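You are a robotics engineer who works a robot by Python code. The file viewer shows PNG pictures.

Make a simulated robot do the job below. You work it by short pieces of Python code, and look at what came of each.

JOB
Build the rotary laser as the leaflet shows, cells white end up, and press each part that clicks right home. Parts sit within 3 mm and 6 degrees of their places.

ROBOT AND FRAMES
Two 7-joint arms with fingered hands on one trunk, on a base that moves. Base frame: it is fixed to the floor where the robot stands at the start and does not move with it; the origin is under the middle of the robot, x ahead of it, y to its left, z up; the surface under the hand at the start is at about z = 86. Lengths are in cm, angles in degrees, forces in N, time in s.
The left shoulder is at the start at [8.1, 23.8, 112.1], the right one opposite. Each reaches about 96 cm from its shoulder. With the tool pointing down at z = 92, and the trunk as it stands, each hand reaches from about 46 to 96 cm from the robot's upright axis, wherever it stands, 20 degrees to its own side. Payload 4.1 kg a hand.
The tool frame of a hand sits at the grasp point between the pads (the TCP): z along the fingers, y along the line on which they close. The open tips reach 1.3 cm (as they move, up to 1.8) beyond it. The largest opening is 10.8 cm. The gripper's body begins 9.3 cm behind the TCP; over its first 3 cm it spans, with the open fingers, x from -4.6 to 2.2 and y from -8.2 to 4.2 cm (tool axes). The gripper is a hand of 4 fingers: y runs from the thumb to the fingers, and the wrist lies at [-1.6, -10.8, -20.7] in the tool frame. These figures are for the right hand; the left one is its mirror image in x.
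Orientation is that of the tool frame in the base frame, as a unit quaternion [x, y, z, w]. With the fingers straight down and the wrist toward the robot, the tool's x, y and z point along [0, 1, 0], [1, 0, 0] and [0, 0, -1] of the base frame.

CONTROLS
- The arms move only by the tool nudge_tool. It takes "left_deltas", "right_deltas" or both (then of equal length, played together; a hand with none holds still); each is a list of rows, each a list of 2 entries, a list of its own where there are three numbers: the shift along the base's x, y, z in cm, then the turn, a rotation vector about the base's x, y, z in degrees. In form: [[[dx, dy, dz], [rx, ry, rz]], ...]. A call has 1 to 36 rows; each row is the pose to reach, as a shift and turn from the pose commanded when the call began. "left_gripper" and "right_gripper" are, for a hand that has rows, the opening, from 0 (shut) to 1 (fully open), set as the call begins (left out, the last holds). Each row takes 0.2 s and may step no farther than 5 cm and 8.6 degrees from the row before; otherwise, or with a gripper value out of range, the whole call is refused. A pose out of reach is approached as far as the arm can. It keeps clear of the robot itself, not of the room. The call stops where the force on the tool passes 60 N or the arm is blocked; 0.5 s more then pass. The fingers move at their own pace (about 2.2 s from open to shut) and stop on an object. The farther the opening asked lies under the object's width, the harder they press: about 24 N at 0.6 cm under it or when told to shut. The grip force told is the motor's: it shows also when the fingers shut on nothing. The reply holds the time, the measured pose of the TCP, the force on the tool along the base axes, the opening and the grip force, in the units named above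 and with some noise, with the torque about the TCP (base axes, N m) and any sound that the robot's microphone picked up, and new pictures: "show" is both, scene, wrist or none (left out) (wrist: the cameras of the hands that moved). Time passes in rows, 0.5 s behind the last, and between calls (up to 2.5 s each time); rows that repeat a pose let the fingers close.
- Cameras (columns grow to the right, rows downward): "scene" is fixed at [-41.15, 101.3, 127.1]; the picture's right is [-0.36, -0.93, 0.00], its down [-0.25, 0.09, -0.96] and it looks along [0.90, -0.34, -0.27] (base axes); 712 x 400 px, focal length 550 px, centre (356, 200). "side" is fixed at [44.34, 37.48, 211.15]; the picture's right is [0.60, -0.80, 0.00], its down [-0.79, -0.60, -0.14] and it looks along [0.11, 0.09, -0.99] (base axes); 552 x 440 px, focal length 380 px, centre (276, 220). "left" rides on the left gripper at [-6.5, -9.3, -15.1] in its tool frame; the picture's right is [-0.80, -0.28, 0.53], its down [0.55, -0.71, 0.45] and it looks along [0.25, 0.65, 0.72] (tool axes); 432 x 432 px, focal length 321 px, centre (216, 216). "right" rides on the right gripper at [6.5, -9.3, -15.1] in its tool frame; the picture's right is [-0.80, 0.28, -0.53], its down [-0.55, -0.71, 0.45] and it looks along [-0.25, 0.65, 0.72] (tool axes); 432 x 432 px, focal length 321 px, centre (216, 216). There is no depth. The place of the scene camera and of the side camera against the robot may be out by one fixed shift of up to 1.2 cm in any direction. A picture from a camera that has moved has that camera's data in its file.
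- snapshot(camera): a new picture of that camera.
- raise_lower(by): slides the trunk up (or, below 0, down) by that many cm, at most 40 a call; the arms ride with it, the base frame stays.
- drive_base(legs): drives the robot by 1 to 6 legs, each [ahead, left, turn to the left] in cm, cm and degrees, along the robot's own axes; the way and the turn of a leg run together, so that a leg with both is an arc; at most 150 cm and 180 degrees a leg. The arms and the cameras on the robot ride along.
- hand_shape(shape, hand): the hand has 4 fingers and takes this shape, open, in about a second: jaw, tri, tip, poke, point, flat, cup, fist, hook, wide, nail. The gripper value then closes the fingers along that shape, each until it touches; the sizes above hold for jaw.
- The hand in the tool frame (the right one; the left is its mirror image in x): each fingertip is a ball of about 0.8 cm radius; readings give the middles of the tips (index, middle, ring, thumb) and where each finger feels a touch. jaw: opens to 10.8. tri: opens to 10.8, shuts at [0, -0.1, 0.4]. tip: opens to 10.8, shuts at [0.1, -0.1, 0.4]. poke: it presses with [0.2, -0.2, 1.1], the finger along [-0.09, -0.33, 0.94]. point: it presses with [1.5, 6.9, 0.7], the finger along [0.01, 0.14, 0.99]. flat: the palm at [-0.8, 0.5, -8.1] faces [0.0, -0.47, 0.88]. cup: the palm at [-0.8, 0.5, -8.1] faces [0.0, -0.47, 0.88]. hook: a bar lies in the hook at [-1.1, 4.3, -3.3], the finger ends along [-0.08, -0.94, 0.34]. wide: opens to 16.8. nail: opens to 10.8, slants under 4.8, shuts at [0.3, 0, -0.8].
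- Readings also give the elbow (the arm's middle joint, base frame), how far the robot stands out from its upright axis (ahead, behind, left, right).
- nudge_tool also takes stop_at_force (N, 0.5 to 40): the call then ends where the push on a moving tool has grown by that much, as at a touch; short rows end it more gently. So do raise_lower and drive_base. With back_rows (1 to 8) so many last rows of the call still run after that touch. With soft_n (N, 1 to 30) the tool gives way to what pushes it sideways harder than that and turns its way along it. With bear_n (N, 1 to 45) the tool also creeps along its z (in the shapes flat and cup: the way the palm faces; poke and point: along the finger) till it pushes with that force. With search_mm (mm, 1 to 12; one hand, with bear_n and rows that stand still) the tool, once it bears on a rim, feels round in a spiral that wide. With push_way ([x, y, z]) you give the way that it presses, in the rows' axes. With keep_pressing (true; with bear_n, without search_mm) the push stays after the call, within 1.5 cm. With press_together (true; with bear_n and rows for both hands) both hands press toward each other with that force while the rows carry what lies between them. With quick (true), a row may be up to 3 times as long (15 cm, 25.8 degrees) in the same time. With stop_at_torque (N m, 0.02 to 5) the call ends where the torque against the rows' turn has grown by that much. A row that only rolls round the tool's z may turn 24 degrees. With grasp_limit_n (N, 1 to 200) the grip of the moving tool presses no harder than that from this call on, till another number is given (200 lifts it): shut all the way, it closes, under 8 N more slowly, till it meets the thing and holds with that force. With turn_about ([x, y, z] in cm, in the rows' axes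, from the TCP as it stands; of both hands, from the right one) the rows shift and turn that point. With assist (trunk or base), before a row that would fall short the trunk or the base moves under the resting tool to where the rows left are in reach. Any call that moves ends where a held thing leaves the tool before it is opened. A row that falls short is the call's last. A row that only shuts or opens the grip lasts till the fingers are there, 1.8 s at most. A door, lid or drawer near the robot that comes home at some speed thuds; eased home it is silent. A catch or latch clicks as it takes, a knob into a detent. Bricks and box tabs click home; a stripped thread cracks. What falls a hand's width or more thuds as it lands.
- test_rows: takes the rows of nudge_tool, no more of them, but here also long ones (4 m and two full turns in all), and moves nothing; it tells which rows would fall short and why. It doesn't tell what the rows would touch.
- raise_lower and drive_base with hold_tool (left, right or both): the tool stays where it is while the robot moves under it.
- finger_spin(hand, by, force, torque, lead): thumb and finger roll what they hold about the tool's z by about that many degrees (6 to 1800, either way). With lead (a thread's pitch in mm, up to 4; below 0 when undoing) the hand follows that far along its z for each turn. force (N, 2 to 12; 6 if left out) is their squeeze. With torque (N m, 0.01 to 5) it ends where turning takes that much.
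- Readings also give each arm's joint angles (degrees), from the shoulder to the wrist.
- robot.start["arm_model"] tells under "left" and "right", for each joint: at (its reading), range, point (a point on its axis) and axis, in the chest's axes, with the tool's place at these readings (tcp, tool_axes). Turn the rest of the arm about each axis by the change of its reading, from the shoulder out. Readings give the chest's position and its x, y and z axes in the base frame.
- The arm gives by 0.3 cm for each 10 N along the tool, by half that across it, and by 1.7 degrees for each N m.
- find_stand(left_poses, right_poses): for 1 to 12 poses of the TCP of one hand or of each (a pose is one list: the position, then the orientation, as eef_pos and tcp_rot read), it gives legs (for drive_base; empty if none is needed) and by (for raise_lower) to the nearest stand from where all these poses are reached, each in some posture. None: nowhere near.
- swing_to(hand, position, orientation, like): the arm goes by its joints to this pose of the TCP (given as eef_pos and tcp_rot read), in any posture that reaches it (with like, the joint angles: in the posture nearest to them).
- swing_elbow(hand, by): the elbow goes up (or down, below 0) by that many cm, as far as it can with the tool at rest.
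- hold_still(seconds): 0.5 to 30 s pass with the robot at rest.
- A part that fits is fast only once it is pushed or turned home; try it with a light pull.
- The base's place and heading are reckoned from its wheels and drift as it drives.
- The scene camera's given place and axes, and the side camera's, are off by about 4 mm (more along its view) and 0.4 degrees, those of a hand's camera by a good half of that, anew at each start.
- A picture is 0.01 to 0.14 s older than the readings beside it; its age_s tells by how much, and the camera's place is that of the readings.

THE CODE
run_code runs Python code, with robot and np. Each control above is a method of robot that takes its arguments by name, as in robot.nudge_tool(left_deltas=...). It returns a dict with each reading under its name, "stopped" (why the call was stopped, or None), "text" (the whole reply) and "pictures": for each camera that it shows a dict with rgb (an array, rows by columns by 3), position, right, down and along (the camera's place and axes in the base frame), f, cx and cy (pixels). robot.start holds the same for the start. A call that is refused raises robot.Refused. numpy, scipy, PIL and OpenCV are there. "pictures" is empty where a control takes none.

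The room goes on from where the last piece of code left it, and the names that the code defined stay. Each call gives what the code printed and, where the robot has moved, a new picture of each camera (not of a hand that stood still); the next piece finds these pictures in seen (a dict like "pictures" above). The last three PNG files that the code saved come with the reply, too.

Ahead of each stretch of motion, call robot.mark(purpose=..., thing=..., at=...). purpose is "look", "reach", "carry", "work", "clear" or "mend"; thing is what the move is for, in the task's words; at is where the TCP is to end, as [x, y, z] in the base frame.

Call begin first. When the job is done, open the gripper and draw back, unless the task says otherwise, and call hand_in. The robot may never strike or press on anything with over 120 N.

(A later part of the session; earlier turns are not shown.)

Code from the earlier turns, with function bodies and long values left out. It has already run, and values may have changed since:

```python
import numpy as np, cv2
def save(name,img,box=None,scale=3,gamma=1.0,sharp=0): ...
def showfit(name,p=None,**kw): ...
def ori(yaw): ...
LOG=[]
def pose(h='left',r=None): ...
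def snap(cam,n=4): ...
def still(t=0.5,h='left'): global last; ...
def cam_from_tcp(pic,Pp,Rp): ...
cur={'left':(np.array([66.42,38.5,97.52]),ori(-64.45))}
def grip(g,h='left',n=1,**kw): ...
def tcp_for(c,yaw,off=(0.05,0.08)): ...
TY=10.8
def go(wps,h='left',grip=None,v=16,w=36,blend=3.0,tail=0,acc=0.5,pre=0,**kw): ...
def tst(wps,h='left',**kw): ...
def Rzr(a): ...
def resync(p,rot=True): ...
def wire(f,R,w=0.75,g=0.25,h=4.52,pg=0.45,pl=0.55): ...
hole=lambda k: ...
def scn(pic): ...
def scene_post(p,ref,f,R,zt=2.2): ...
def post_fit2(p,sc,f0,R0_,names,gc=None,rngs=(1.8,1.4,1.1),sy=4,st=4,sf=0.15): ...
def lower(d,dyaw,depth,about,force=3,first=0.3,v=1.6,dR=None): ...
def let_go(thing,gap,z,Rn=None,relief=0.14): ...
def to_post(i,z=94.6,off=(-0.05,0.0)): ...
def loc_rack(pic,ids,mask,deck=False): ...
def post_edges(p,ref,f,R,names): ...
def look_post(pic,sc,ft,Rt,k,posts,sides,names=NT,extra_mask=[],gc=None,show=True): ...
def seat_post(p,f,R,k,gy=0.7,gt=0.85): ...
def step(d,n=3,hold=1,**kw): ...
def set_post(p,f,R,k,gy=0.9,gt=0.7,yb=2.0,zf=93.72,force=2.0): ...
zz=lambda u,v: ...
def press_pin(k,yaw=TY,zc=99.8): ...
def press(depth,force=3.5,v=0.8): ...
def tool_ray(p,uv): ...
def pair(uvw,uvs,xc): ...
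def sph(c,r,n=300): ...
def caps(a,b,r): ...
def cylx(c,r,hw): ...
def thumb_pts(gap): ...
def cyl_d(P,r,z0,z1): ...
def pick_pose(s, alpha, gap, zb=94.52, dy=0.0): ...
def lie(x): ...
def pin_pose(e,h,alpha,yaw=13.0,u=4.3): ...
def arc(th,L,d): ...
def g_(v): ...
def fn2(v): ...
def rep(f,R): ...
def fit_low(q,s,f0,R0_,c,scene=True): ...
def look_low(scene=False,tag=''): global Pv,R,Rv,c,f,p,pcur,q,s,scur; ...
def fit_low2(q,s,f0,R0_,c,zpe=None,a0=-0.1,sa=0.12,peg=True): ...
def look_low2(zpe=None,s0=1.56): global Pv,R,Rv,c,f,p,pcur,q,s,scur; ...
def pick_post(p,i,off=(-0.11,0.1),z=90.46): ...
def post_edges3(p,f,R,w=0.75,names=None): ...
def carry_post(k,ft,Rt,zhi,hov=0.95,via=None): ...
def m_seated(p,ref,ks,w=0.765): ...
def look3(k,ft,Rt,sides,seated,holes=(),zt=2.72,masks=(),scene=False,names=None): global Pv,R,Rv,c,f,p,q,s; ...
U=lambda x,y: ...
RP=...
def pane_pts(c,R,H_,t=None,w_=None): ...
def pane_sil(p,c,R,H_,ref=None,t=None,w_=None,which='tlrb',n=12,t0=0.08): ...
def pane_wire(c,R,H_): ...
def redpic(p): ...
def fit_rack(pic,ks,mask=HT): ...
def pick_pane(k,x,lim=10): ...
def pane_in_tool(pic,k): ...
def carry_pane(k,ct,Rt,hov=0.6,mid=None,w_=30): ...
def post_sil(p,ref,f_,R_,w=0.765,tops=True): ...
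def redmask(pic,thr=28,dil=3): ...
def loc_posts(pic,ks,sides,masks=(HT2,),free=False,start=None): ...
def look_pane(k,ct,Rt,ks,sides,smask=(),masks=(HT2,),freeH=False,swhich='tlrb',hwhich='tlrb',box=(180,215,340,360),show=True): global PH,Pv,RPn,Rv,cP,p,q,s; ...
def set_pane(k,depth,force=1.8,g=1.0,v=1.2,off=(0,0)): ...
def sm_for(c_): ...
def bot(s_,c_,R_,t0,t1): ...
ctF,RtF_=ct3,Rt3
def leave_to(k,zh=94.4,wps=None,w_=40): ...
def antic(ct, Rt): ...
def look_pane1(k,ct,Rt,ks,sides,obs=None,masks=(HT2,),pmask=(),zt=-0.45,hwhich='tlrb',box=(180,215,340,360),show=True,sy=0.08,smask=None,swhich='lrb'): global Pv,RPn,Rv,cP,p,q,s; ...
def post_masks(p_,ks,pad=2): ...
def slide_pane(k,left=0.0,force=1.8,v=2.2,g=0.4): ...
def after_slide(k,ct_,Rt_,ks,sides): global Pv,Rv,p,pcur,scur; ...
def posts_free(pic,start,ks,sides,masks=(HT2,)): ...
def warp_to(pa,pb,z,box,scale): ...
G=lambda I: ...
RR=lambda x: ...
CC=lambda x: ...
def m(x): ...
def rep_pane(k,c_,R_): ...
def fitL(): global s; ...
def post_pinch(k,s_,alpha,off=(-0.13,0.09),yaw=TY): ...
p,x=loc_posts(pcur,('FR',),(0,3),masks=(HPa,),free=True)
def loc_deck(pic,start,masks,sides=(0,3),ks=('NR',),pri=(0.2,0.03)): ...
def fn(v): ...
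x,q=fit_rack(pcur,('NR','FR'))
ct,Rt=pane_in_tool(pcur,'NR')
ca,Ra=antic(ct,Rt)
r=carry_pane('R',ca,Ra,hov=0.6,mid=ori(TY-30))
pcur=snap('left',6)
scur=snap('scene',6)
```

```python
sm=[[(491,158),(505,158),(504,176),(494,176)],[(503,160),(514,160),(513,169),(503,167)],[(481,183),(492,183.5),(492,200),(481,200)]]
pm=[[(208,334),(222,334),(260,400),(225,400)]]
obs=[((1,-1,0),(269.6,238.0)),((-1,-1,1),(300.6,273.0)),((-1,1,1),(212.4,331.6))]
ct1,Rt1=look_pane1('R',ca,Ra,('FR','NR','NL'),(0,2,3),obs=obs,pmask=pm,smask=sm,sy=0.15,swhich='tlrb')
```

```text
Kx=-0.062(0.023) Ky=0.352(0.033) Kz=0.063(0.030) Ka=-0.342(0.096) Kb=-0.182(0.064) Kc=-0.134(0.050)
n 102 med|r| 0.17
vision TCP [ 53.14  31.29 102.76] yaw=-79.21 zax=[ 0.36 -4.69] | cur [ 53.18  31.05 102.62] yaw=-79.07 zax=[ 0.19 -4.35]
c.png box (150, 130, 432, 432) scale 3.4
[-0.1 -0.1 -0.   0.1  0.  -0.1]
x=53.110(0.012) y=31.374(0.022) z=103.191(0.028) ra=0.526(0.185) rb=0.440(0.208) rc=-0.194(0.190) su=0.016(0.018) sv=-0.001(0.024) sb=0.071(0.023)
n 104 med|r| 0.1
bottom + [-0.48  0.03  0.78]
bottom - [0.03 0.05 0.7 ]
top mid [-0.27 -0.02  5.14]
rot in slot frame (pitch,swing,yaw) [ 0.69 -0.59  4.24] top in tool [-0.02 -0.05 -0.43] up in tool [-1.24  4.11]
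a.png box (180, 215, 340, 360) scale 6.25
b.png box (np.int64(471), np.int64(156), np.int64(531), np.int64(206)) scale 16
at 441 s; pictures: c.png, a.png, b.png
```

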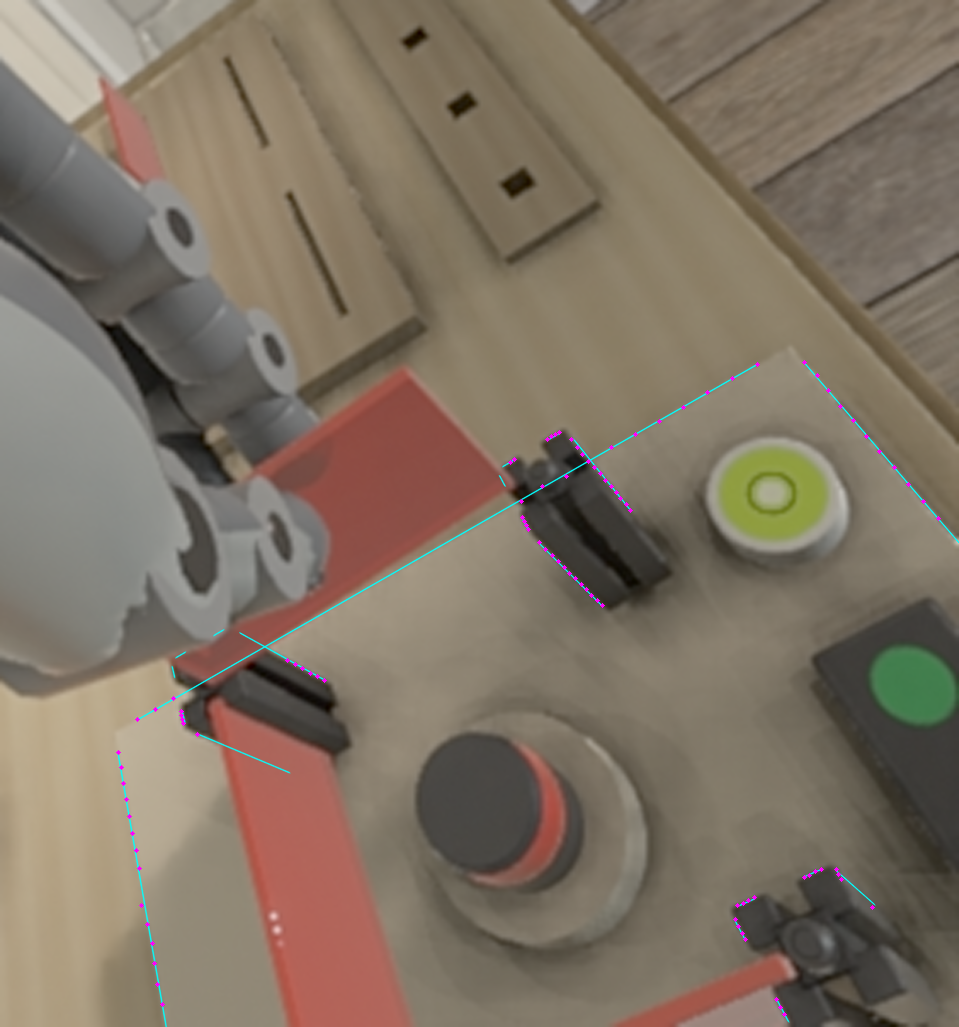

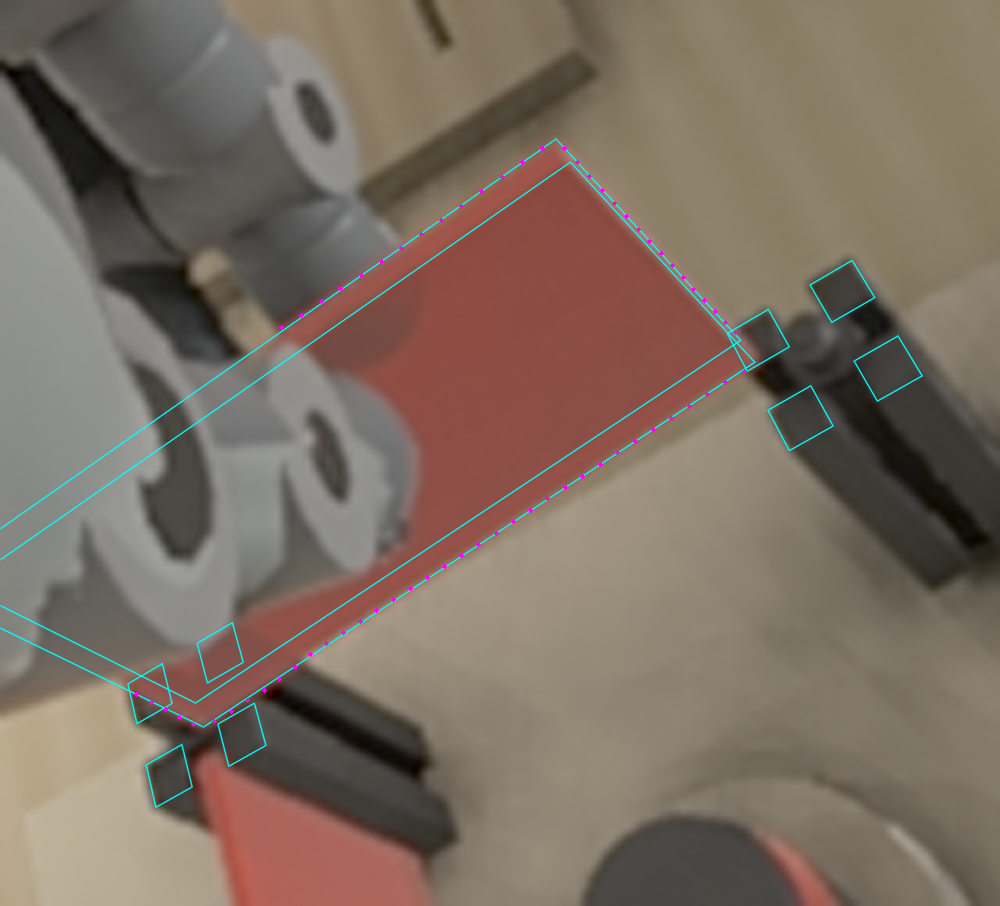

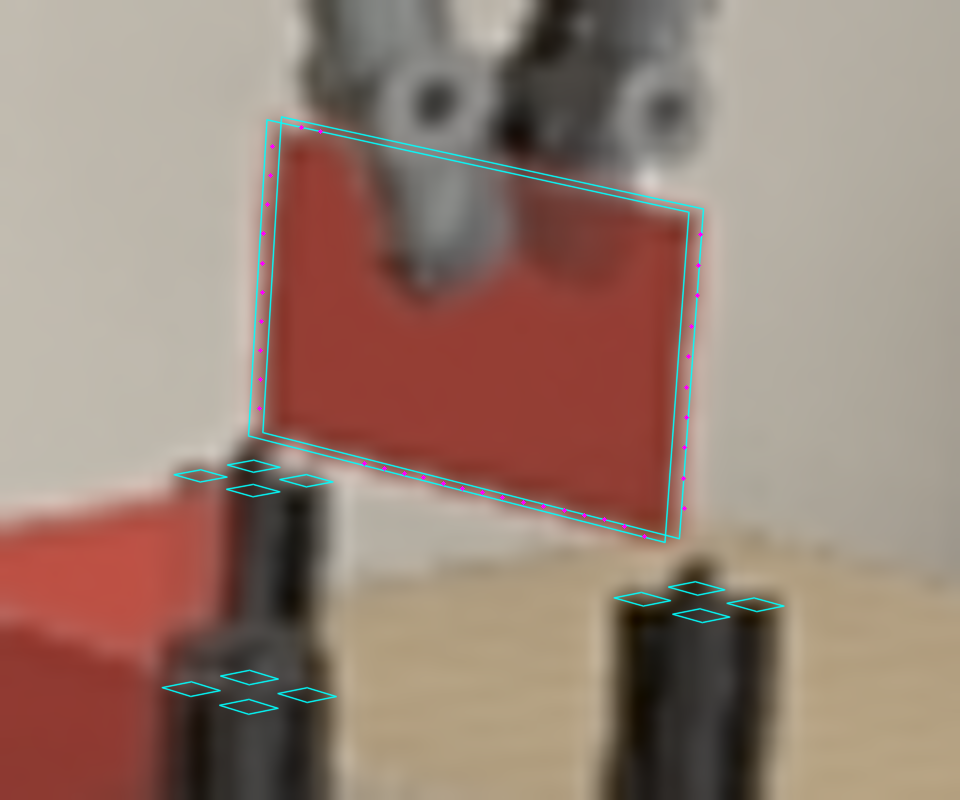

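```python
robot.mark(purpose="carry",thing="red pane",at=[53.2,31.0,100.9])
r=set_pane('R',-0.25,force=2.0,off=(-0.02,0))
pcur=snap('left',6);scur=snap('scene',6)
sm=[[(491,158),(505,158),(504,177),(494,177)],[(503,160),(514,160),(513,170),(503,168)],[(481,183),(492,183.5),(492,200),(481,200)],[(508,190),(520,190),(520,200),(508,200)]]
ct2,Rt2=look_pane1('R',ct1,Rt1,('FR','NR','NL'),(0,2,3),pmask=pm,smask=sm,sy=0.15,swhich='tlrb')
```

```text
t=442.5 stop=None pos=[ 53.31  30.9  101.92] yaw=-83.53 z_axis=[-0.92 -4.07] F=[-0.4, 1.0, -0.2] T=[-0.01, 0.02, -0.02] gap=0.06 grip=9.7
   | left_touch: [[-0.92, 0.01, 0.4], [0.89, -0.02, 0.36], -, [-0.06, -0.31, 0.35]]
   | left joints allow a turn about the tool's z of: [160.0, -130.0]
went down 0.77 None
Kx=-0.035(0.021) Ky=0.085(0.031) Kz=-0.199(0.026) Ka=-0.226(0.094) Kb=-0.137(0.059) Kc=-0.028(0.041)
n 117 med|r| 0.18
vision TCP [ 53.19  31.08 102.13] yaw=-83.57 zax=[-0.78 -4.29] | cur [ 53.19  31.06 102.27] yaw=-83.53 zax=[-0.92 -4.07]
c.png box (150, 130, 432, 432) scale 3.4
x=53.168(0.012) y=31.141(0.023) z=102.576(0.028) ra=1.124(0.189) rb=0.730(0.256) rc=-0.256(0.202) su=0.022(0.019) sv=-0.007(0.024) sb=0.072(0.026)
n 106 med|r| 0.13
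bottom + [-0.09 -0.04  0.1 ]
bottom - [-0.14 -0.04  0.16]
top mid [-0.03 -0.    4.53]
rot in slot frame (pitch,swing,yaw) [-0.53  1.18 -0.42] top in tool [-0.02 -0.03 -0.45] up in tool [-0.64  5.31]
a.png box (180, 215, 340, 360) scale 6.25
b.png box (np.int64(471), np.int64(158), np.int64(531), np.int64(208)) scale 16
at 442 s; pictures: scene, left, side, c.png, a.png, b.png
```

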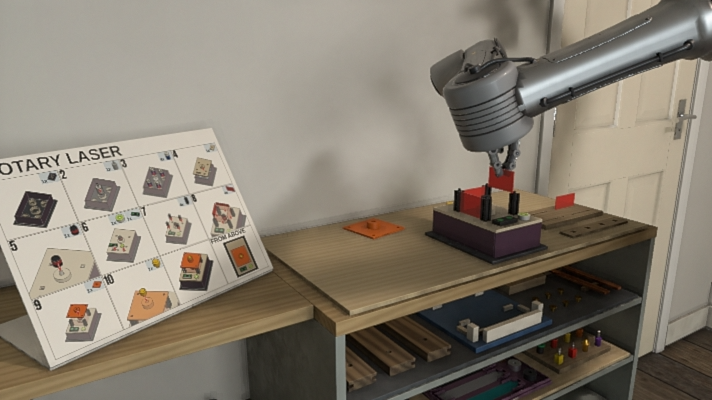

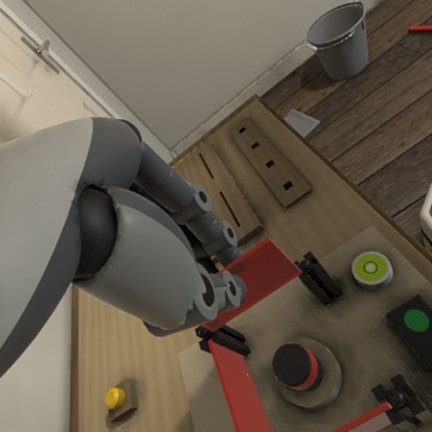

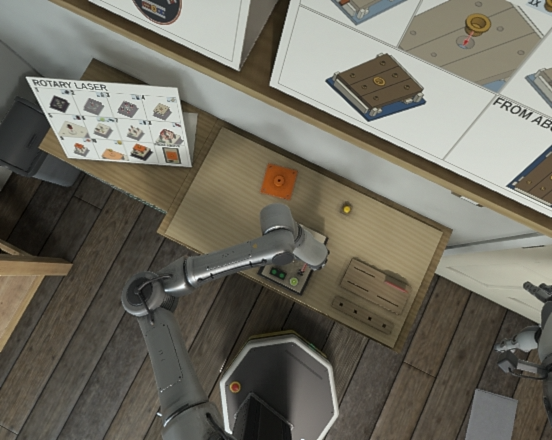

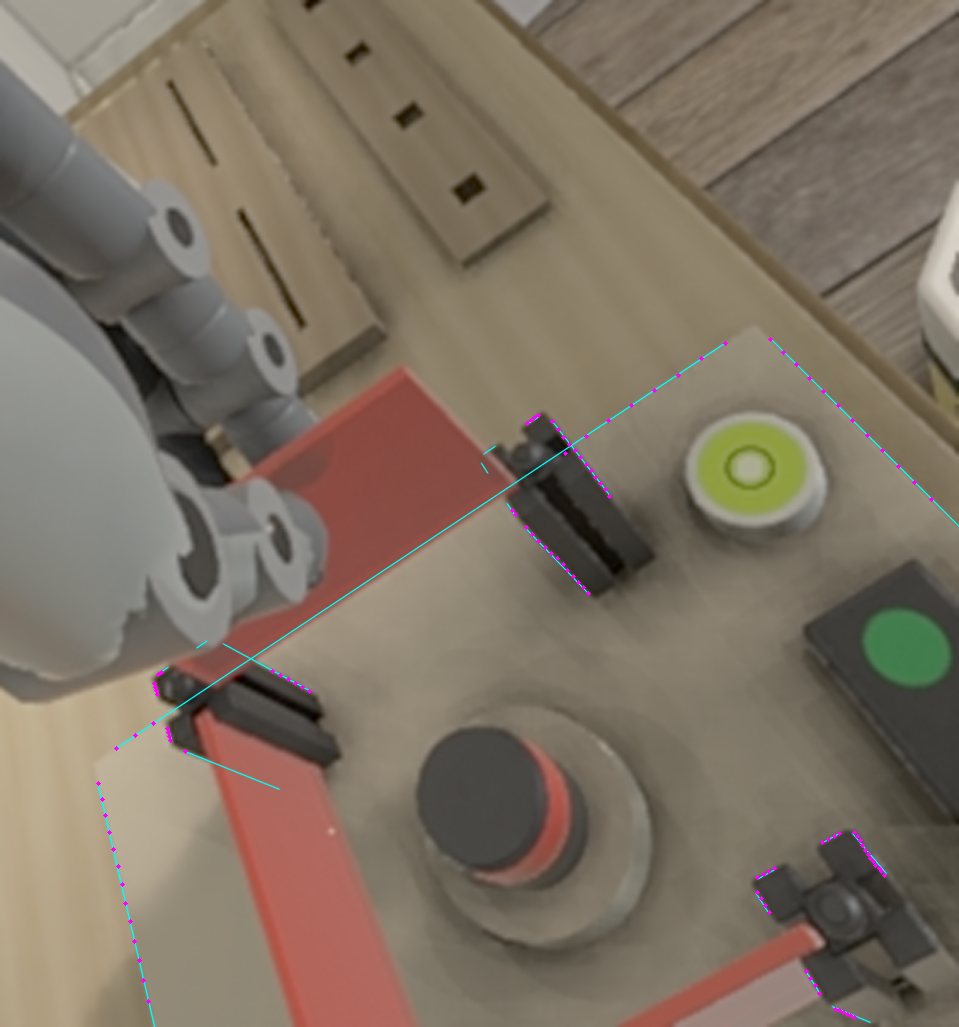

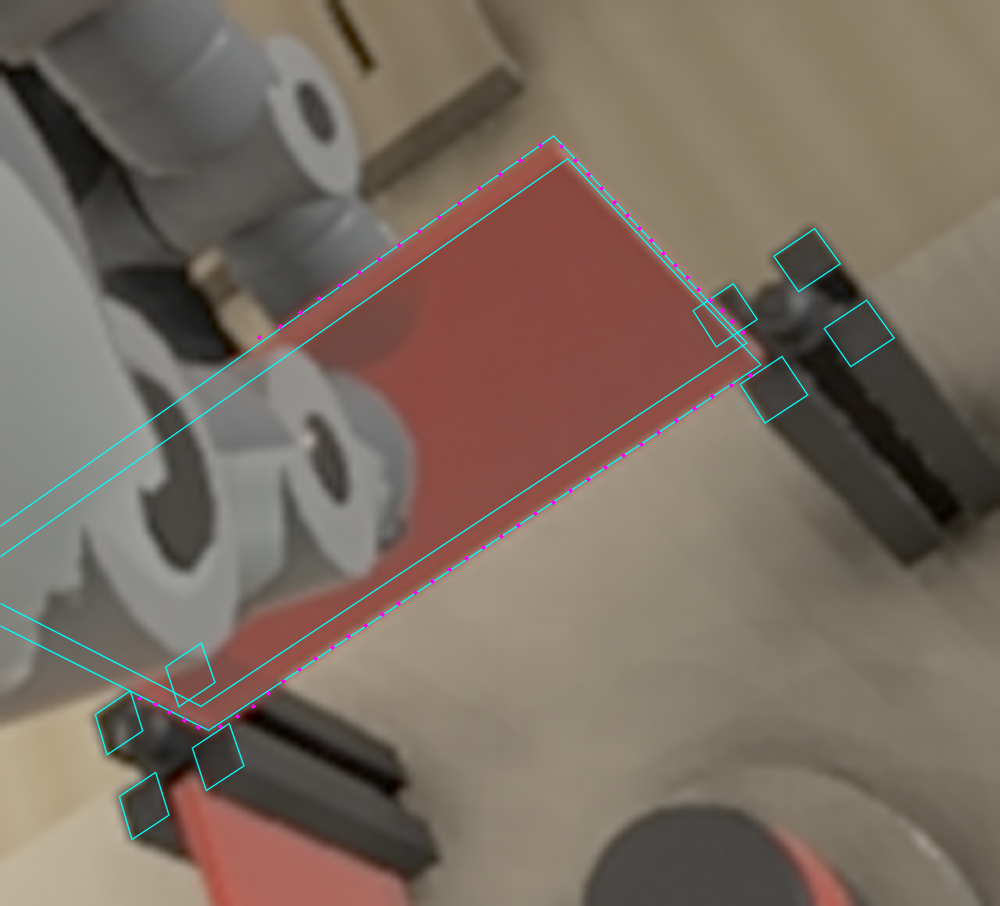

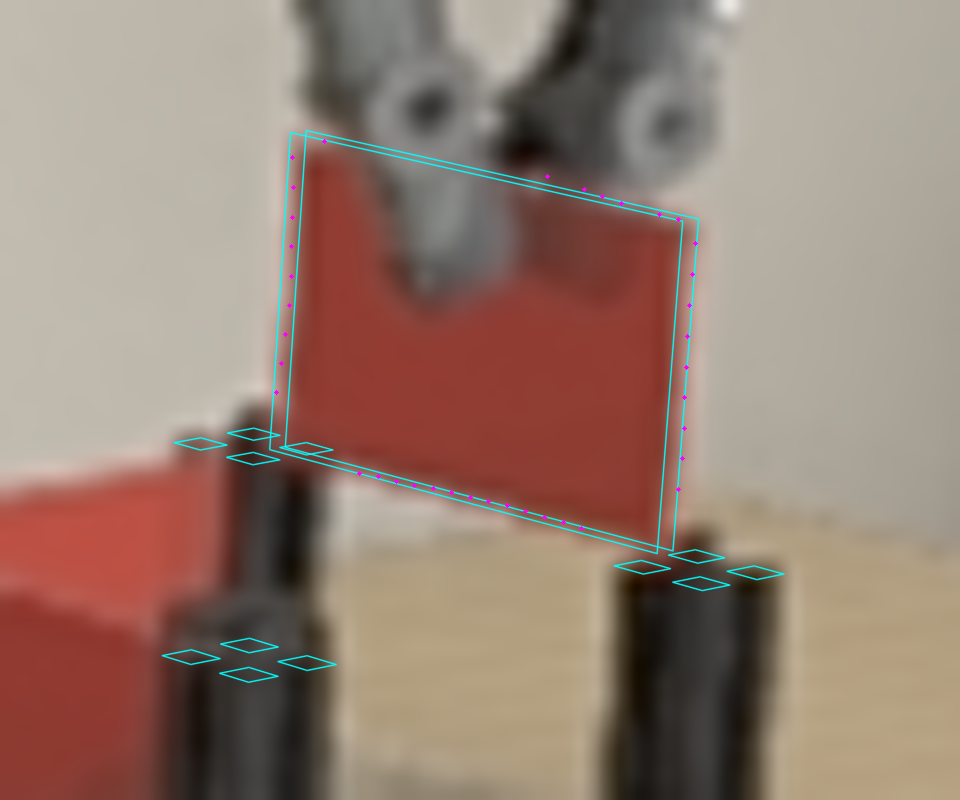

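```python
r=set_pane('R',1.0,force=2.0,off=(-0.03,0),v=1.0)
print(r['stopped'],r.get('heard'))
pcur=snap('left',6);scur=snap('scene',6)
sm=[[(491,158),(505,158),(504,179),(494,179)],[(503,160),(514,160),(513,173),(503,171)],[(481,183),(492,183.5),(492,200),(481,200)],[(508,190),(520,190),(520,200),(508,200)]]
pm2=pm+post_masks(cam_from_tcp(pcur,cur['left'][0],pose()[1]),('FR','NR'))
ct3,Rt3=look_pane1('R',ct2,Rt2,('FR','NR','NL'),(0,2,3),pmask=pm2,smask=sm,sy=0.15,swhich='lrb')
```

```text
t=444.6 stop=None pos=[ 53.28  30.91 101.04] yaw=-82.96 z_axis=[-0.28 -4.84] F=[-0.1, 0.7, -0.3] T=[-0.02, 0.0, -0.04] gap=0.05 grip=9.7
   | left_touch: [[-1.02, 0.13, 0.42], [0.9, -0.17, 0.41], -, [-0.04, -0.31, 0.3]]
   | left joints allow a turn about the tool's z of: [160.0, -130.0]
went down 0.88 None
None None
Kx=0.002(0.020) Ky=0.067(0.030) Kz=0.024(0.027) Ka=-0.262(0.099) Kb=-0.191(0.062) Kc=-0.145(0.048)
n 101 med|r| 0.21
vision TCP [ 53.22  31.06 101.1 ] yaw=-83.12 zax=[-0.1 -5.1] | cur [ 53.2   31.07 101.  ] yaw=-82.96 zax=[-0.28 -4.84]
c.png box (150, 130, 432, 432) scale 3.4
x=53.209(0.015) y=31.087(0.026) z=101.518(0.031) ra=0.605(0.246) rb=0.176(0.583) rc=0.129(0.425) su=0.006(0.021) sv=-0.012(0.025) sb=0.064(0.029)
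n 73 med|r| 0.06
bottom + [-0.05  0.02 -0.94]
bottom - [-0.02  0.02 -0.93]
top mid [0.03 0.03 3.47]
rot in slot frame (pitch,swing,yaw) [-0.11  0.89  0.2 ] top in tool [-0.02  0.01 -0.42] up in tool [-0.54  5.93]
a.png box (180, 215, 340, 360) scale 6.25
b.png box (np.int64(471), np.int64(163), np.int64(531), np.int64(213)) scale 16
at 445 s; pictures: scene, left, side, c.png, a.png, b.png
```

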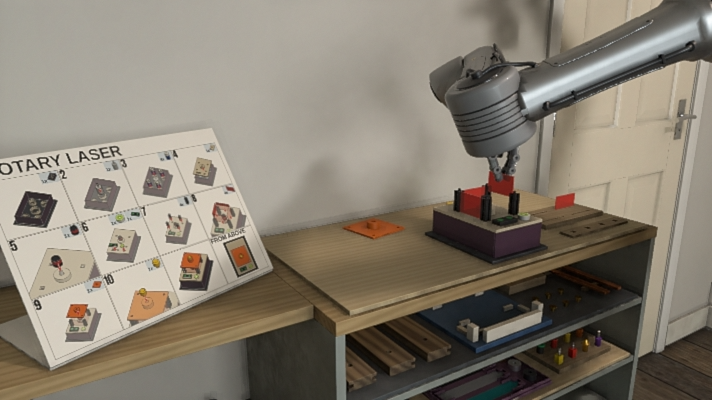

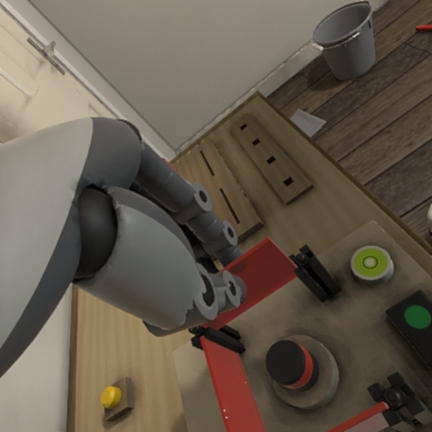

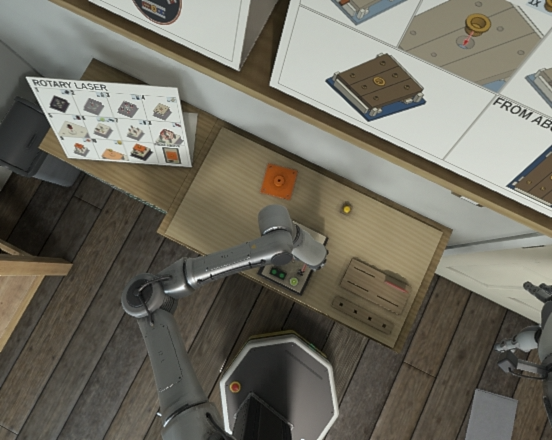

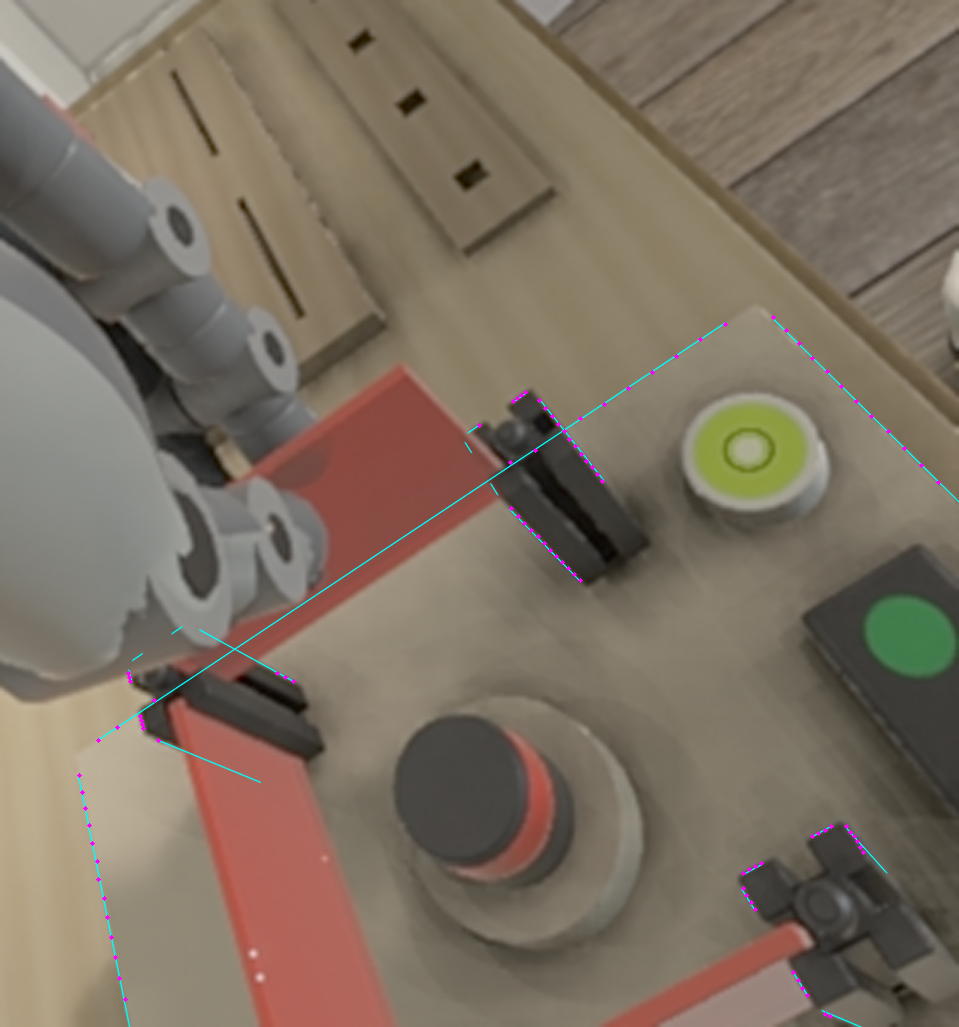

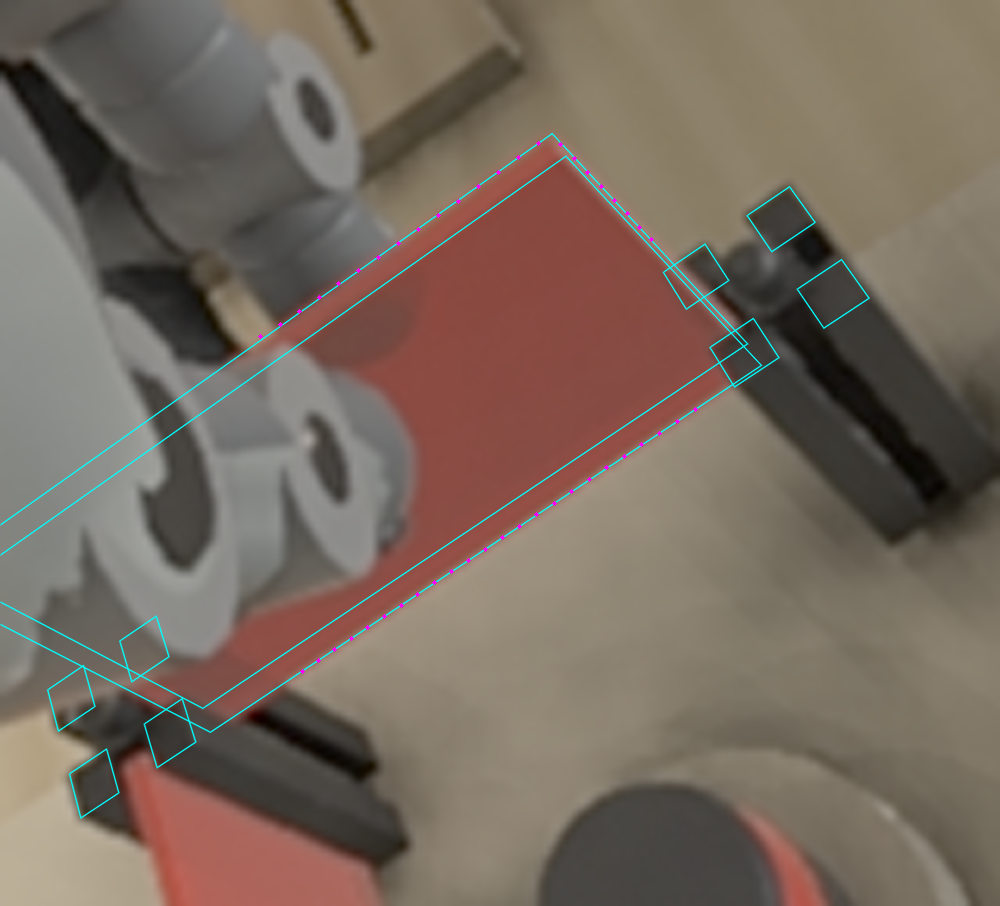

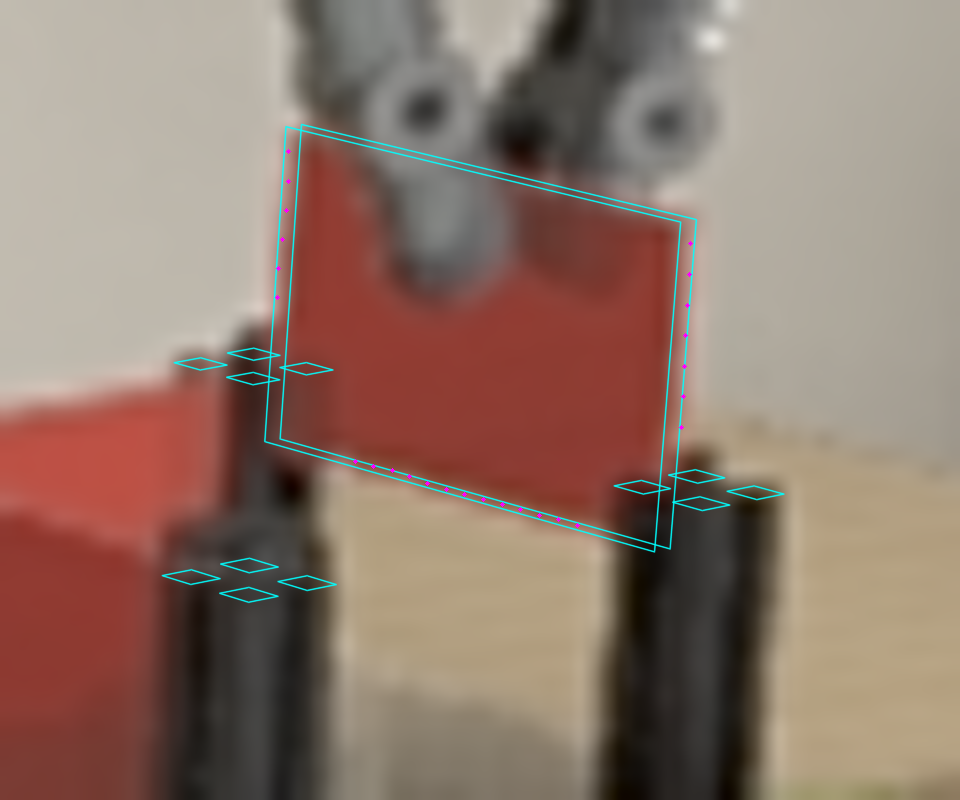

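```python
robot.mark(purpose="clear",thing="red pane",at=[53.2,31.1,102.0])
r=grip(0.9,n=2);print(r.get('heard'))
pcur=snap('left',4);scur=snap('scene',4)
save('a1.png',pcur['rgb'],(160,200,400,432),4,0.7)
save('a2.png',scur['rgb'],(450,160,550,240),9,0.7)
```

```text
t=446.1 stop=None pos=[ 53.31  30.96 101.01] yaw=-82.96 z_axis=[-0.28 -4.84] F=[-0.4, -0.3, 0.1] T=[0.01, 0.02, 0.0] gap=0.7 grip=0.0
   | left_mean force: [-0.08, -0.08, 0.09]
   | left joints allow a turn about the tool's z of: [160.0, -130.0]
[[-0.92, 1.25, 0.36], [0.85, 1.19, 0.44], [2.72, -0.9, -6.06], [0.07, -1.25, 0.39]] []
None
at 446 s; pictures: scene, left, side, a1.png, a2.png
```

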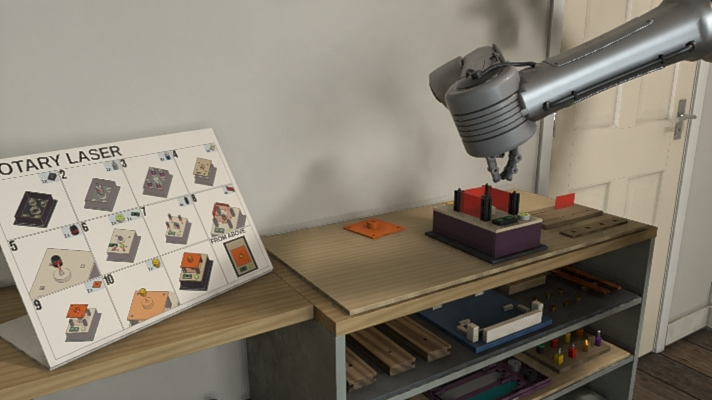

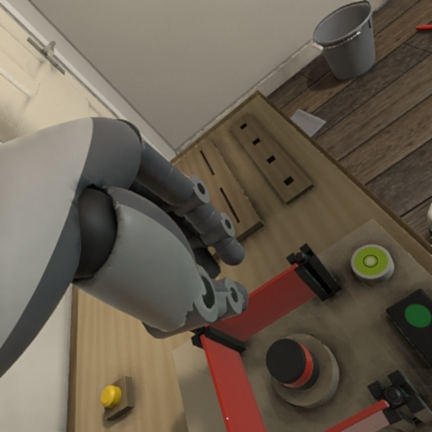

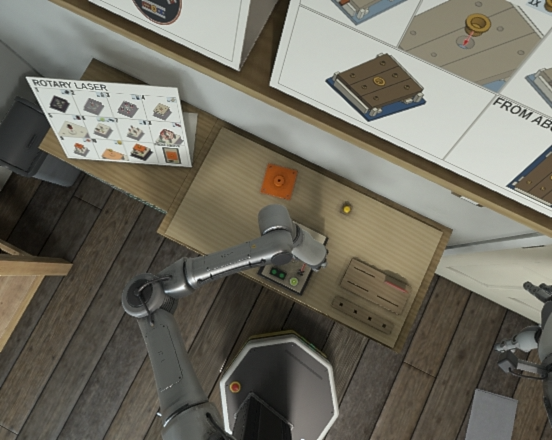

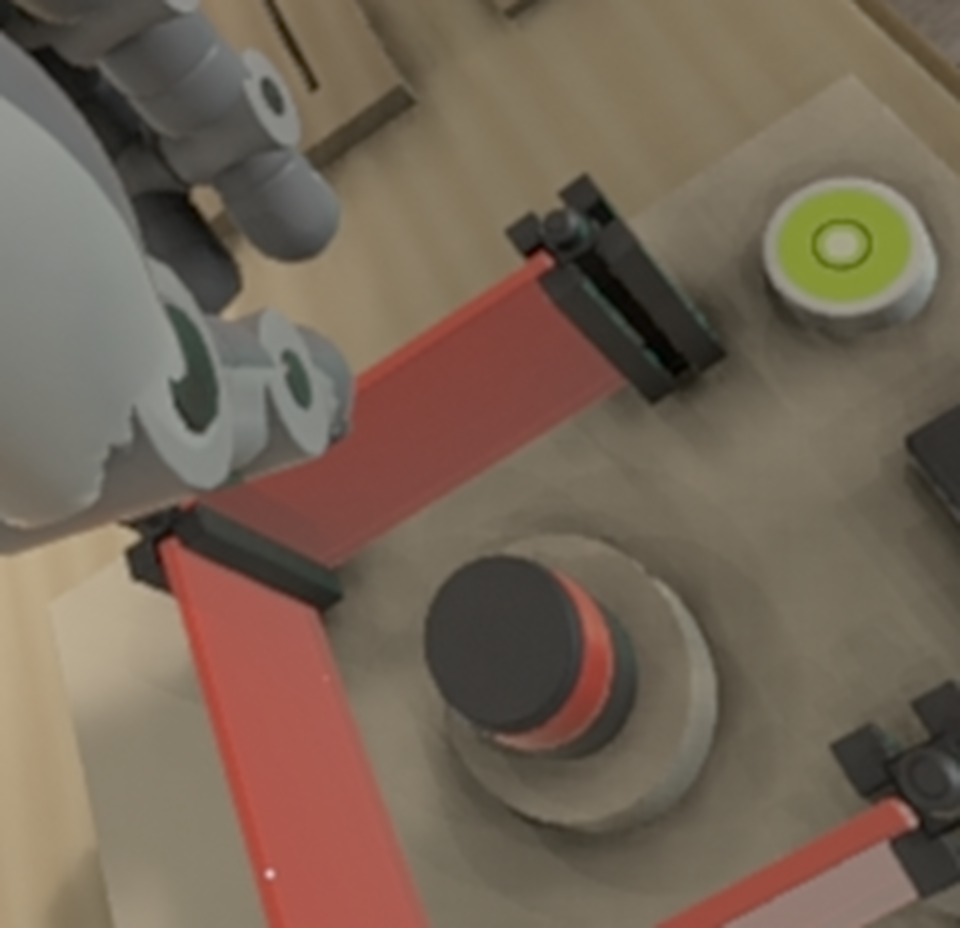

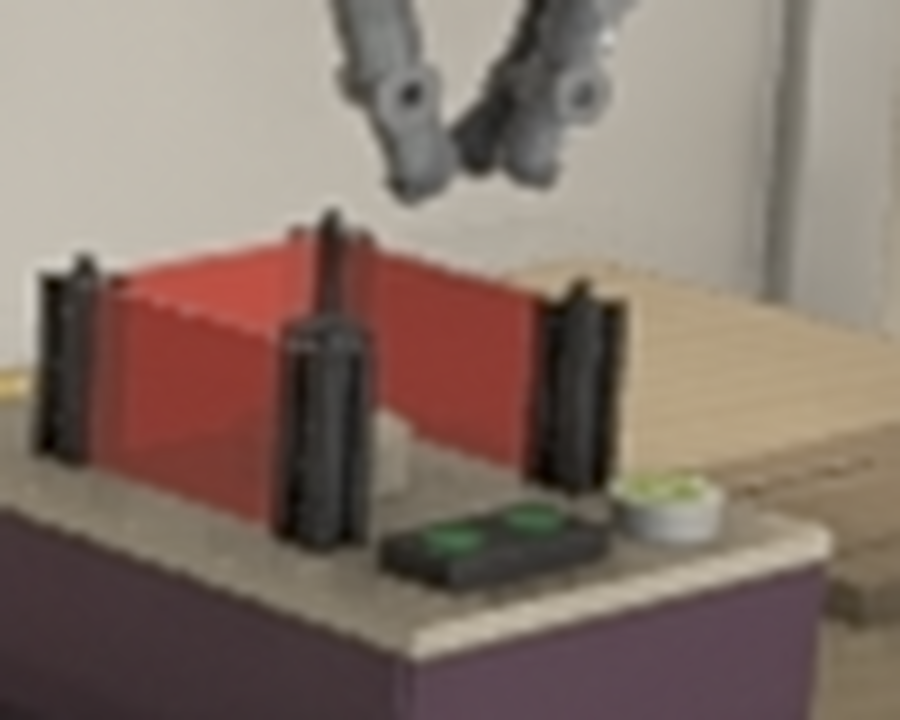

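```python
resync(p,rot=False)
Pc,Rc=cur['left']
RP['FR']=np.array([63.87,3.35])
T=tcp_for([*RP['FR'],94.4],TY,off=(0.02,0.0))
wp=[((Pc[0]+0.5,Pc[1]-2.5,102.0),None),((T[0]-1.5,T[1]+6.0,100.5),ori(TY-10)),((T[0],T[1]+0.8,97.5),ori(TY)),(T,None)]
tst(wp);robot.mark(purpose="reach",thing="red pane",at=[float(T[0]),float(T[1]),91.0])
r=go(wp,grip=2.0,v=15,w=40,blend=2.5,acc=0.6,tail=1);print(r.get('heard'))
pcur=snap('left')
x,q=fit_rack(pcur,('FR',))
showfit('a.png',box=(190,200,340,340),scale=6.5,gamma=0.7)
```

```text
16 every row is in reach
t=450.9 stop=None pos=[64.01  3.11 94.39] yaw=11.03 z_axis=[-0.07 -0.09] F=[1.0, 0.0, 0.0] T=[0.05, -0.01, 0.04] gap=1.8 grip=0.1
   | left joints allow a turn about the tool's z of: [240.0, -50.0]
None
z=91.467(0.046) zr=88.209(0.047) FRx=64.016(0.026) FRy=3.617(0.013) FRw=10.721(0.271) FRt=1.390(0.602)
n 40 med|r| 0.02
a.png box (190, 200, 340, 340) scale 6.5
at 451 s; pictures: scene, left, side, a.png
```

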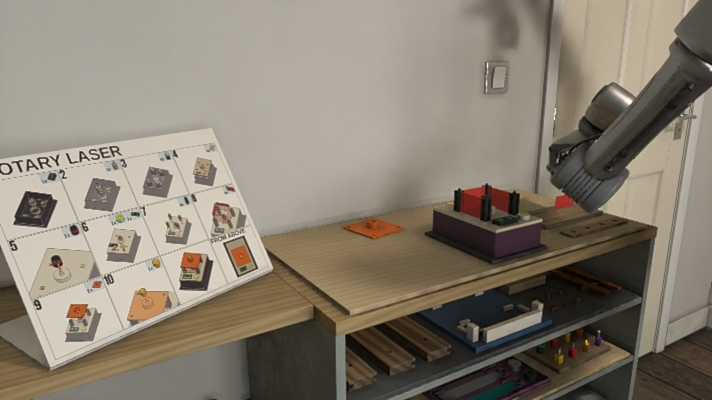

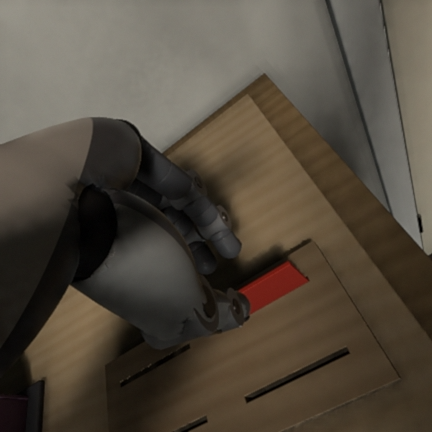

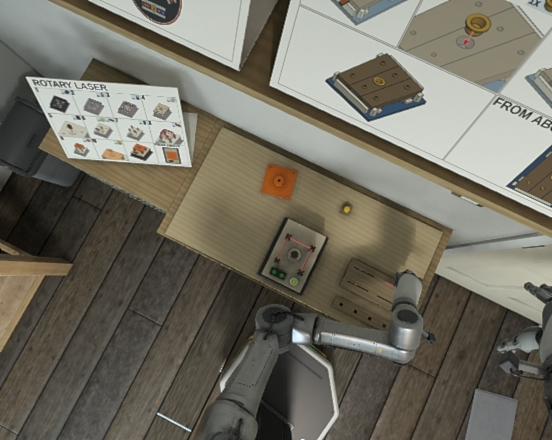

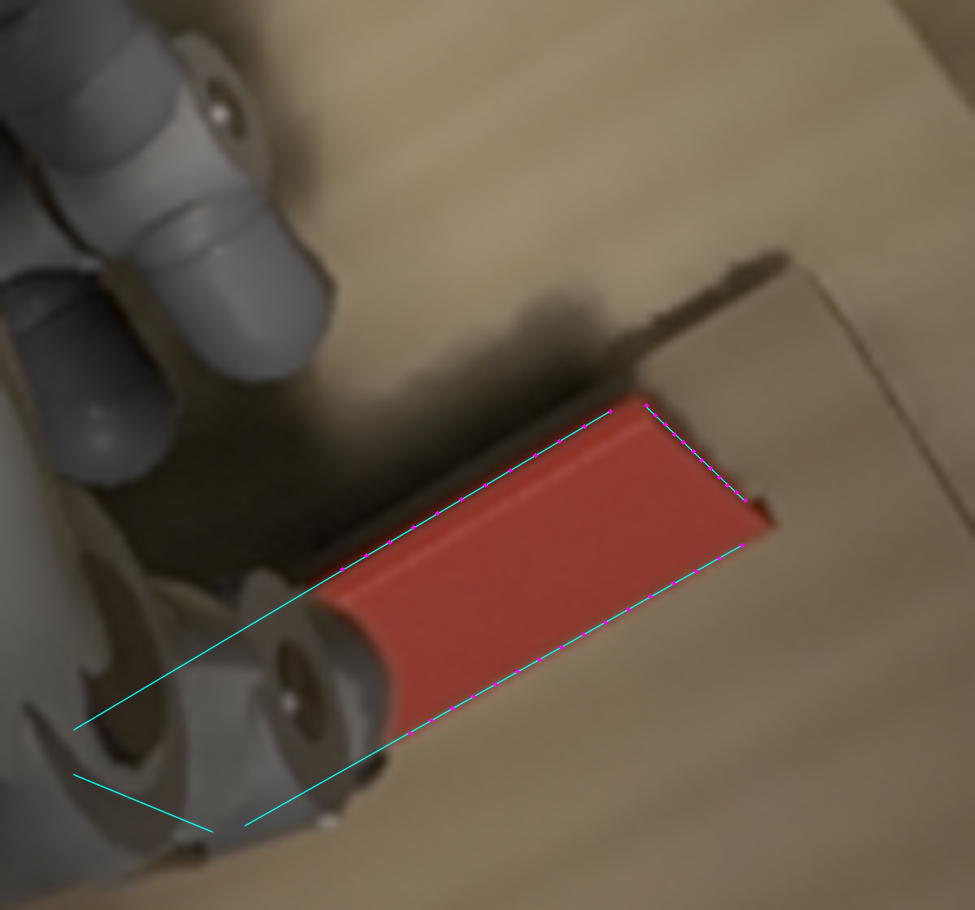

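```python
RP['FR']=np.array([x['FRx'],x['FRy']])
r=pick_pane('FR',x)
pcur=snap('left')
ct,Rt=pane_in_tool(pcur,'FR')
showfit('a.png',box=(190,200,340,340),scale=6.5,gamma=0.7)
```

```text
t=452.3 stop=None pos=[64.03  3.52 90.83] yaw=11.03 z_axis=[-0.07 -0.09] F=[0.2, 0.9, -0.2] T=[-0.02, 0.0, -0.01] gap=1.8 grip=0.1
   | left joints allow a turn about the tool's z of: [170.0, -70.0]
t=454.0 stop=None pos=[64.14  3.5  90.81] yaw=10.87 z_axis=[-0.15 -0.18] F=[-0.2, -0.4, -0.8] T=[-0.03, 0.0, -0.01] gap=0.0 grip=9.9
   | left_mean force: [-0.12, 0.01, 0.17]
   | left_touch: [[-0.93, 0.11, 0.37], [0.88, 0.07, 0.53], -, [-0.1, -0.21, 0.43]]
   | left joints allow a turn about the tool's z of: [170.0, -70.0]
[[-0.85, 0.73, 0.43], [1.02, 0.65, 0.51], [2.7, -0.7, -6.62], [-0.14, -0.76, 0.37]] [('left_touch', [[-0.93, 0.11, 0.37], [0.88, 0.07, 0.53], None, [-0.1, -0.21, 0.43]])]
z=91.513(0.045) zr=88.172(0.047) FRx=64.142(0.034) FRy=3.613(0.014) FRw=11.266(0.416) FRt=3.092(0.720)
n 31 med|r| 0.09
top middle in tool [-0.01  0.12 -0.5 ] up [ -0.12   2.91 -57.23] normal [ 0.4  57.22  2.91]
a.png box (190, 200, 340, 340) scale 6.5
at 454 s; pictures: scene, left, side, a.png
```

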